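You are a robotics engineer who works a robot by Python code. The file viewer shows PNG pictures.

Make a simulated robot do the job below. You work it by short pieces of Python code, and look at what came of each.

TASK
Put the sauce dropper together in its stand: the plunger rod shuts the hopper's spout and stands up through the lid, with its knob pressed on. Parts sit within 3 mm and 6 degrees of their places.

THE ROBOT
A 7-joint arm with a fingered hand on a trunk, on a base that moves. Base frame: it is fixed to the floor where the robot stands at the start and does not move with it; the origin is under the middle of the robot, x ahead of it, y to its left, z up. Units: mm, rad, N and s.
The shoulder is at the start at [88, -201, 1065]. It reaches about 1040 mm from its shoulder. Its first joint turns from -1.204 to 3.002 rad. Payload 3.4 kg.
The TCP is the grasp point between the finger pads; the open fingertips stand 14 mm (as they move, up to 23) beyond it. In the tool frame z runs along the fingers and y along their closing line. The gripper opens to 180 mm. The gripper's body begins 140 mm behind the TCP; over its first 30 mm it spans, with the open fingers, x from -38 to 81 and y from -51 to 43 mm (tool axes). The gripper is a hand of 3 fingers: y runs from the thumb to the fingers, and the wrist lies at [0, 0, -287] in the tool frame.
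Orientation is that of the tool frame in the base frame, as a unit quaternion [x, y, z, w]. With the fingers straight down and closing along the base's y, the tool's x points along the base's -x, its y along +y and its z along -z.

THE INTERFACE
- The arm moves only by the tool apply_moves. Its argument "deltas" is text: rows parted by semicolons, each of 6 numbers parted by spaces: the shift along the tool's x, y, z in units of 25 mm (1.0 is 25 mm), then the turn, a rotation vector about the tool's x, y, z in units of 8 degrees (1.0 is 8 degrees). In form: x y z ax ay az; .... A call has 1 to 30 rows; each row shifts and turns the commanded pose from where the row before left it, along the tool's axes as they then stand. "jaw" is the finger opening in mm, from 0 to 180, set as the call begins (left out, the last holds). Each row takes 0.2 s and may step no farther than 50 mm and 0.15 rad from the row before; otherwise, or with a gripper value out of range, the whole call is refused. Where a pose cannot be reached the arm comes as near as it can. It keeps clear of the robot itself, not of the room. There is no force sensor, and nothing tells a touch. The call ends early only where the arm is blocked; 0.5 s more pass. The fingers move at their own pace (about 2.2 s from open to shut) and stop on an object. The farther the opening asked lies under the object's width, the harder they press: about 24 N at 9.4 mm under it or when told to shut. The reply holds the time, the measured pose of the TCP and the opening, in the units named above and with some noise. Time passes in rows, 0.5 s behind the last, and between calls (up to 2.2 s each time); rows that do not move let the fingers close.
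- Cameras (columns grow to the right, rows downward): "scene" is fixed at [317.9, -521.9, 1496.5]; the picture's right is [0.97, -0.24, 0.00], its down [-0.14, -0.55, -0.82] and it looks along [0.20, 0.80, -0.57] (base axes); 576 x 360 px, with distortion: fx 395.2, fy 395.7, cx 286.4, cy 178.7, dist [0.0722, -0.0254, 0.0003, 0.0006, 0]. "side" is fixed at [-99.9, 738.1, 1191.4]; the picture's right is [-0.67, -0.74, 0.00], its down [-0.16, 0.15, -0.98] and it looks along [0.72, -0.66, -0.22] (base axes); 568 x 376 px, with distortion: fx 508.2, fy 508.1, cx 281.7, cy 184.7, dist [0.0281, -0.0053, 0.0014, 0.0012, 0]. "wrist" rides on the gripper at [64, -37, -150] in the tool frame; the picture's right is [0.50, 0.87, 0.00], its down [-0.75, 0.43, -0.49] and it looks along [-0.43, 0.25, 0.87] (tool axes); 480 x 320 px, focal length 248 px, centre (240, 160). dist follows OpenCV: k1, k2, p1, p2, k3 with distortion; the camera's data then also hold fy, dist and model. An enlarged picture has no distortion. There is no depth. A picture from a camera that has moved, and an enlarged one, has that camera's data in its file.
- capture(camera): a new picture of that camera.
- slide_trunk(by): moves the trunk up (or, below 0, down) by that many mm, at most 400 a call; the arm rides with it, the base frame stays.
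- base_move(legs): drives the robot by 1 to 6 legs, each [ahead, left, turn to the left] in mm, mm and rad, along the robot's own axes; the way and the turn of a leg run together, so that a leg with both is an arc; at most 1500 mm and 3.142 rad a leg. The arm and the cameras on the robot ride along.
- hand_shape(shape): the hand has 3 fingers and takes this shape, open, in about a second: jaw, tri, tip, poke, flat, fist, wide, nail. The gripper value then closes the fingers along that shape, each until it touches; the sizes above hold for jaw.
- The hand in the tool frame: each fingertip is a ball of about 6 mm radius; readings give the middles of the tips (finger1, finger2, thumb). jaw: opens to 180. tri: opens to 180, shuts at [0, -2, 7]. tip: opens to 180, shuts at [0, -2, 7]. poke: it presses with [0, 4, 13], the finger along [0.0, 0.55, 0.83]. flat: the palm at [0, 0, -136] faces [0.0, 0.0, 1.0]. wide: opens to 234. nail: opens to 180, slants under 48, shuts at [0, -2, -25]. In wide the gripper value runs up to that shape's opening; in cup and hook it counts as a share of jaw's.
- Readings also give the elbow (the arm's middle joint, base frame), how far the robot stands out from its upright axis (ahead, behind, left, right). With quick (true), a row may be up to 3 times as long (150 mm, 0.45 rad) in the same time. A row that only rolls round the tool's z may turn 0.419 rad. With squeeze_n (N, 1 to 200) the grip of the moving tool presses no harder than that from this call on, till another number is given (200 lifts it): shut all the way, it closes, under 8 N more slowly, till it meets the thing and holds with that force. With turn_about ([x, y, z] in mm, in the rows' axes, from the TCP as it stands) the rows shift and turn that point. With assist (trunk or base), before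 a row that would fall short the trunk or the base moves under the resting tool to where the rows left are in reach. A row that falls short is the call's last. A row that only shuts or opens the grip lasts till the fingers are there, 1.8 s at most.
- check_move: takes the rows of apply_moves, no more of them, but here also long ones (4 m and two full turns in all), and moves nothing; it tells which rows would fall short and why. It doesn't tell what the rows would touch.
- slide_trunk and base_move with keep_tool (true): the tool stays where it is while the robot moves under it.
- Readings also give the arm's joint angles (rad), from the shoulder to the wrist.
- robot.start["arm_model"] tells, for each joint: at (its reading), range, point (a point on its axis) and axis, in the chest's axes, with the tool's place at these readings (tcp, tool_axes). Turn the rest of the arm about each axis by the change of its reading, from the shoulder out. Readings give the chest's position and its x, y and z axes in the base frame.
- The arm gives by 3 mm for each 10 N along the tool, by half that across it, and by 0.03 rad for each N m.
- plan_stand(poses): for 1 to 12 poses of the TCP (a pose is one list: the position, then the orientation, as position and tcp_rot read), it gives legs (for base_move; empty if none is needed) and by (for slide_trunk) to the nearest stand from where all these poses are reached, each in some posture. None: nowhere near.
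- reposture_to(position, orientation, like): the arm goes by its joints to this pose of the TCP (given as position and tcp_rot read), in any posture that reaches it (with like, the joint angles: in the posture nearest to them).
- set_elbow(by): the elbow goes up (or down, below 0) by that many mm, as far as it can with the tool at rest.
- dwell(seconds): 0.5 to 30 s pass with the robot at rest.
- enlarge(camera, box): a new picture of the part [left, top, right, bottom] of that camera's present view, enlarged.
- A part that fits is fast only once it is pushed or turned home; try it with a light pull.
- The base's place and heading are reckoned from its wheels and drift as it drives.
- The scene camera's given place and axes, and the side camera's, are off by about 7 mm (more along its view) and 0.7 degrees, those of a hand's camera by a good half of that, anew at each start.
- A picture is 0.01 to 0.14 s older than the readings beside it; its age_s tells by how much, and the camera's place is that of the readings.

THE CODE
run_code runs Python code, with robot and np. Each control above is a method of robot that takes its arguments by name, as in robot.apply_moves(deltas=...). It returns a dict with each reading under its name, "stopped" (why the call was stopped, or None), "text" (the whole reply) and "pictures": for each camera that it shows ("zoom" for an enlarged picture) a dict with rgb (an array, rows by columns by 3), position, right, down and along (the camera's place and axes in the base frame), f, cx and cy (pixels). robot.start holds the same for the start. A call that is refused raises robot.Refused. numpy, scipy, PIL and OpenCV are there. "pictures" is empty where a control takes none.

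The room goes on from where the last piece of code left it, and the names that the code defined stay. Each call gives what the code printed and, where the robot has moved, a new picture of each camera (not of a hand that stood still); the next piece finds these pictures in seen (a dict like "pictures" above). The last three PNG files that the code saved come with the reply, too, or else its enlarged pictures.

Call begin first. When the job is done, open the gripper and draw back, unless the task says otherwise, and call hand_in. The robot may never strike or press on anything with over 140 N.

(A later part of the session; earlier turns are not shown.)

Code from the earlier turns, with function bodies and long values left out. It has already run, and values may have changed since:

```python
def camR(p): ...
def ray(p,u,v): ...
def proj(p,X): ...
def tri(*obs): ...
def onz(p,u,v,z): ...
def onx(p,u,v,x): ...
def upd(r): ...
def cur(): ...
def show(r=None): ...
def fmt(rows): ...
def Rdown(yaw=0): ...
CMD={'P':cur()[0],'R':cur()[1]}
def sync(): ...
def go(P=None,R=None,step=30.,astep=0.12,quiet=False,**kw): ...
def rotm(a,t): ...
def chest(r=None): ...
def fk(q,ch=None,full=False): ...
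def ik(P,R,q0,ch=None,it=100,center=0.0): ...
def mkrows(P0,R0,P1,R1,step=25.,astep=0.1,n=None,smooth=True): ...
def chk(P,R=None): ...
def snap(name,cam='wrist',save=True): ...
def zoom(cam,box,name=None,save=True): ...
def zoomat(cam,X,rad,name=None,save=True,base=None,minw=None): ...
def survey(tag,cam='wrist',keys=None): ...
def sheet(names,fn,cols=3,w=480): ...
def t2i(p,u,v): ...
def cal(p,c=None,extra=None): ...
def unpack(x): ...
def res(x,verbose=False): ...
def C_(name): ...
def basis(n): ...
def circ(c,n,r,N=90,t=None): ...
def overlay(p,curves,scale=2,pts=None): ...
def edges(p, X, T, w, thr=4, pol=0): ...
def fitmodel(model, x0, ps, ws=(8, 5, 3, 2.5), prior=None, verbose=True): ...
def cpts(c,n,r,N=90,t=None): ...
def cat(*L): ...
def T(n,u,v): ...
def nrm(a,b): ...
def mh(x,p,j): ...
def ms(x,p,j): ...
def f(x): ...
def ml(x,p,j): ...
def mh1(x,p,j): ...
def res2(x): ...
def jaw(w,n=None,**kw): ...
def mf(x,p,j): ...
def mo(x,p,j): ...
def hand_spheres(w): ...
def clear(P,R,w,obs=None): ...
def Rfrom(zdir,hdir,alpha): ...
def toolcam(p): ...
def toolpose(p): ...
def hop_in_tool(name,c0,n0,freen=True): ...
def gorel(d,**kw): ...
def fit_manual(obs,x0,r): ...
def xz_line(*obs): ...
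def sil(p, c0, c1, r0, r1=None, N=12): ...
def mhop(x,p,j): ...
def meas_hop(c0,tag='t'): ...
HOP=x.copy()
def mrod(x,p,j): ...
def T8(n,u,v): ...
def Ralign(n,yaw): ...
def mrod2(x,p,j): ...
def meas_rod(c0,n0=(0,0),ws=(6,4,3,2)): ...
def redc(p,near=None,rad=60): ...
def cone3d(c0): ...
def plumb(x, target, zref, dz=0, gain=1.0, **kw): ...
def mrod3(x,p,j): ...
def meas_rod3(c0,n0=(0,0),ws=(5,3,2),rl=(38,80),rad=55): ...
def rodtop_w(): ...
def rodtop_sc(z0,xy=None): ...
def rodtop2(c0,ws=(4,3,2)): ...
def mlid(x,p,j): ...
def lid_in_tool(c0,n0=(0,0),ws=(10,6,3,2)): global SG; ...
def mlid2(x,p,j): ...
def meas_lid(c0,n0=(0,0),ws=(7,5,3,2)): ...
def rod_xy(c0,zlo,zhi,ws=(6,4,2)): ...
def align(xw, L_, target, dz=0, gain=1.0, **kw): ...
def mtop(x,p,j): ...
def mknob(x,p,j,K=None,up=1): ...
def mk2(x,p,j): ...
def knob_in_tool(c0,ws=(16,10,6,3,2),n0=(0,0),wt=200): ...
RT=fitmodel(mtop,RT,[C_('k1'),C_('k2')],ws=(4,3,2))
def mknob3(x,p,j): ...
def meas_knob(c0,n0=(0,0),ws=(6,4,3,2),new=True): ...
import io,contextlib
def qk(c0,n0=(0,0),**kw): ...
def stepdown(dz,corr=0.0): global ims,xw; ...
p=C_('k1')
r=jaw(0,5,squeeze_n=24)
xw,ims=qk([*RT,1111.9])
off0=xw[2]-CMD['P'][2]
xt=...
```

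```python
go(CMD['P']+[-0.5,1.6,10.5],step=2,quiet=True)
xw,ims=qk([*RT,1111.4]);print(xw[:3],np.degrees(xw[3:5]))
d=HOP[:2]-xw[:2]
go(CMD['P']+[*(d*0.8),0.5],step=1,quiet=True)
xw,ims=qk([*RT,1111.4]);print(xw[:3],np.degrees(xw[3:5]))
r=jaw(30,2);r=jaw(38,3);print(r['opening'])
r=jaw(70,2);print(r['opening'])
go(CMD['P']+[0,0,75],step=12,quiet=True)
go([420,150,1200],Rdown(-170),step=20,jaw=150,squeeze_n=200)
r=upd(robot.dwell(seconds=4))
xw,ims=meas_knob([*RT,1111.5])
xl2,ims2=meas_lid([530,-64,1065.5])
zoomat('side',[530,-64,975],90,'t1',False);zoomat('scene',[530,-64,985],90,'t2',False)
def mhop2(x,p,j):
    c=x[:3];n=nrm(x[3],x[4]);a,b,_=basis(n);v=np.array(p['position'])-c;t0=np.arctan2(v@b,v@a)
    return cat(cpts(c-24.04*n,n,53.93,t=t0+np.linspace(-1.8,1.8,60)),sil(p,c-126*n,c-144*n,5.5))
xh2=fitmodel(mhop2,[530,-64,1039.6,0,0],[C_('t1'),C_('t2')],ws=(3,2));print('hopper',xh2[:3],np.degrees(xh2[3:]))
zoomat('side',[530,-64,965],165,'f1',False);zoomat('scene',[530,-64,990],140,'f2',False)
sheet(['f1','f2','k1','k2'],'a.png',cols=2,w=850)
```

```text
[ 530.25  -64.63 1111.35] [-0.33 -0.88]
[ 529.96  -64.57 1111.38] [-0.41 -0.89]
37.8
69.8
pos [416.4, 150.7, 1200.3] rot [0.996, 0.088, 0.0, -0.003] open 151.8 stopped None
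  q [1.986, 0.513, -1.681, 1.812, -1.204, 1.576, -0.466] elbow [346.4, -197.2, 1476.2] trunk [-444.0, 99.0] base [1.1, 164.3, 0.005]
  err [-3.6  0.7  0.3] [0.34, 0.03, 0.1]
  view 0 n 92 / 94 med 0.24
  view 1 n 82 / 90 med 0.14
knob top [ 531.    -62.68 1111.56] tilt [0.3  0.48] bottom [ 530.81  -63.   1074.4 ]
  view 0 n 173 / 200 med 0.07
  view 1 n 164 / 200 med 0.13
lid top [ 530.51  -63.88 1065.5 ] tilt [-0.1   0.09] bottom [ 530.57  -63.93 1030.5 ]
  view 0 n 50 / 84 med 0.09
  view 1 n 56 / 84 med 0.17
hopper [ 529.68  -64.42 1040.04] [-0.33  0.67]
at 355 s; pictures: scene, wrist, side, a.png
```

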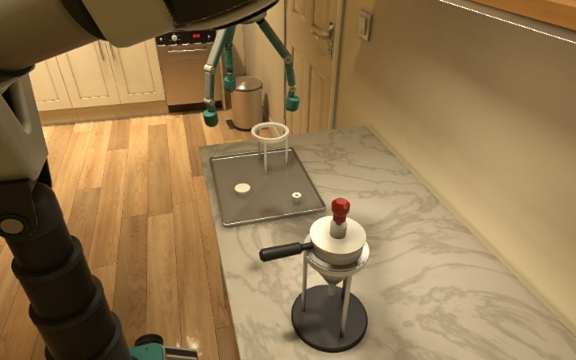

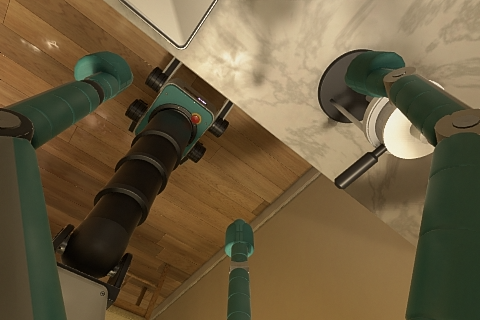

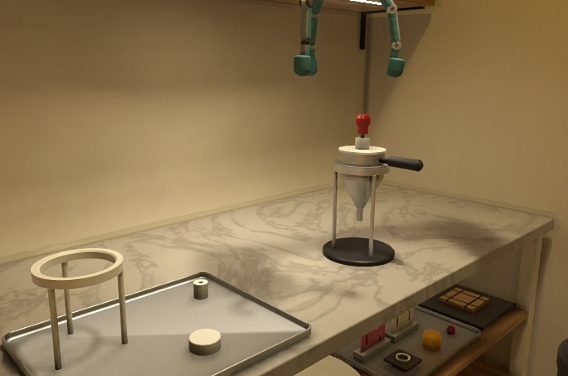

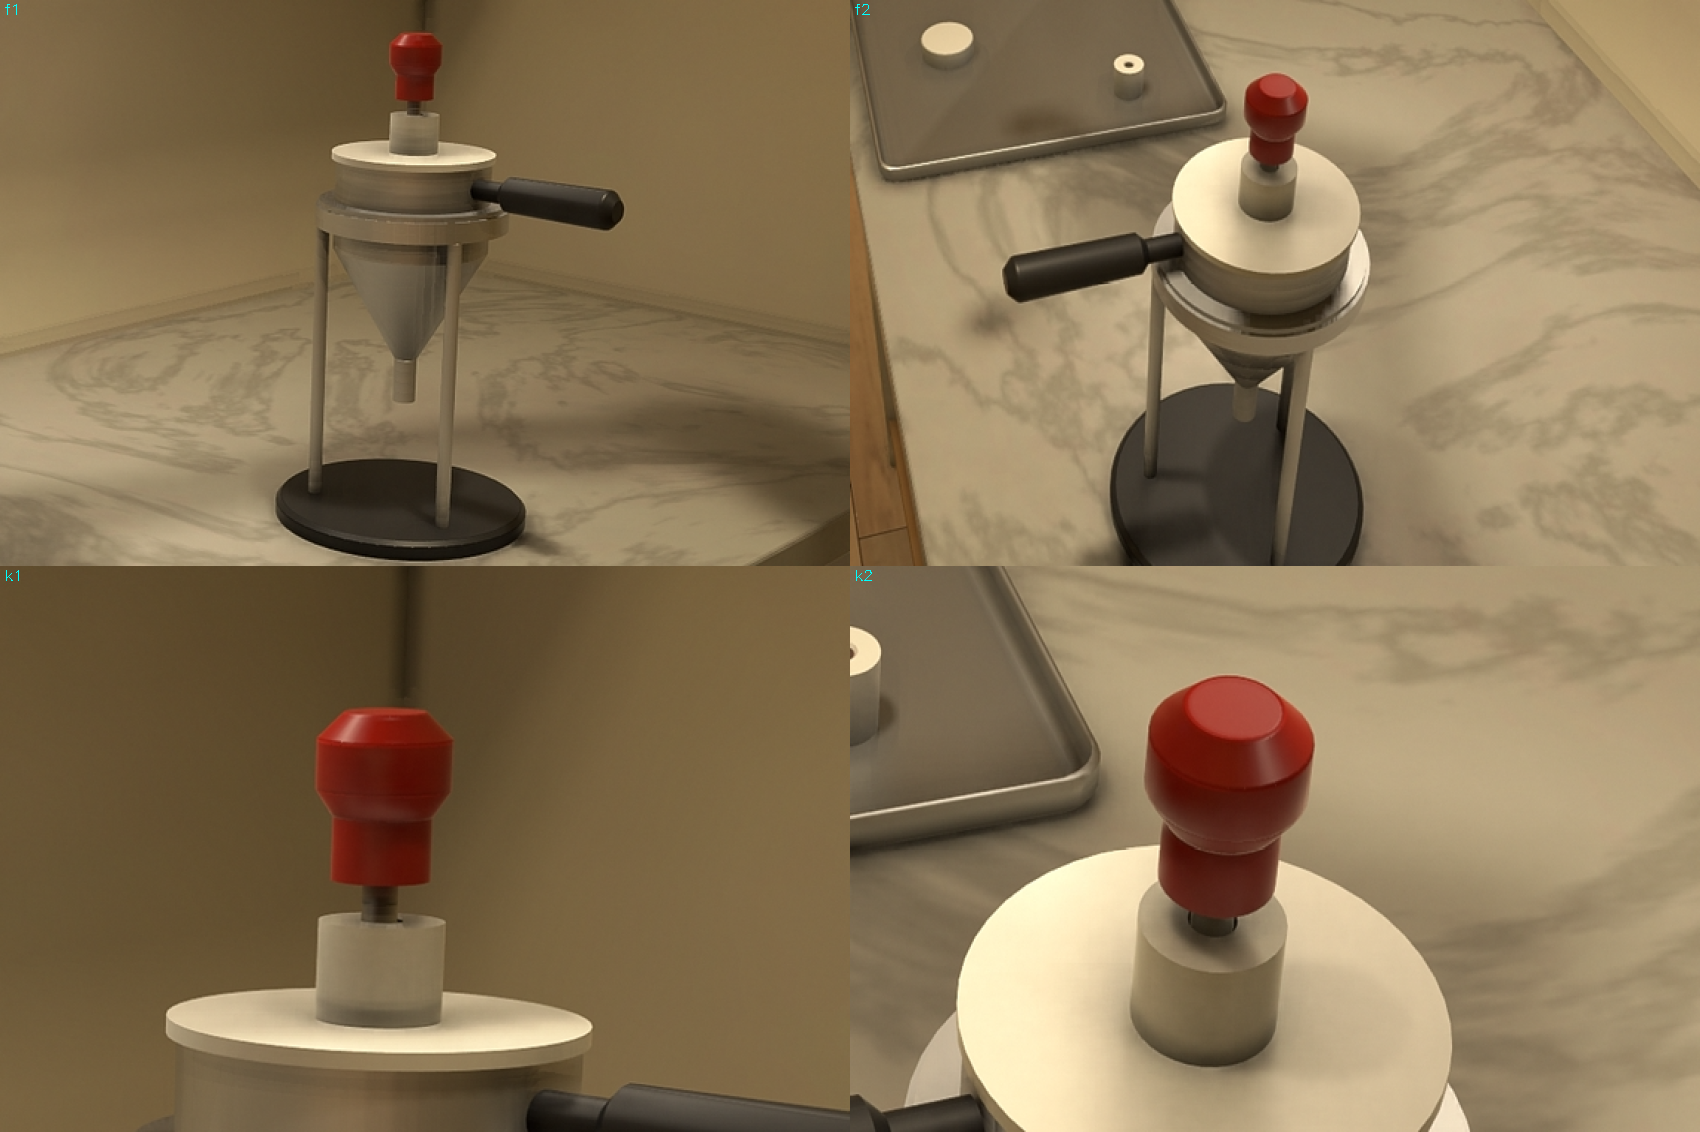

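Request:
hand_in()

```text
Handed in.
```

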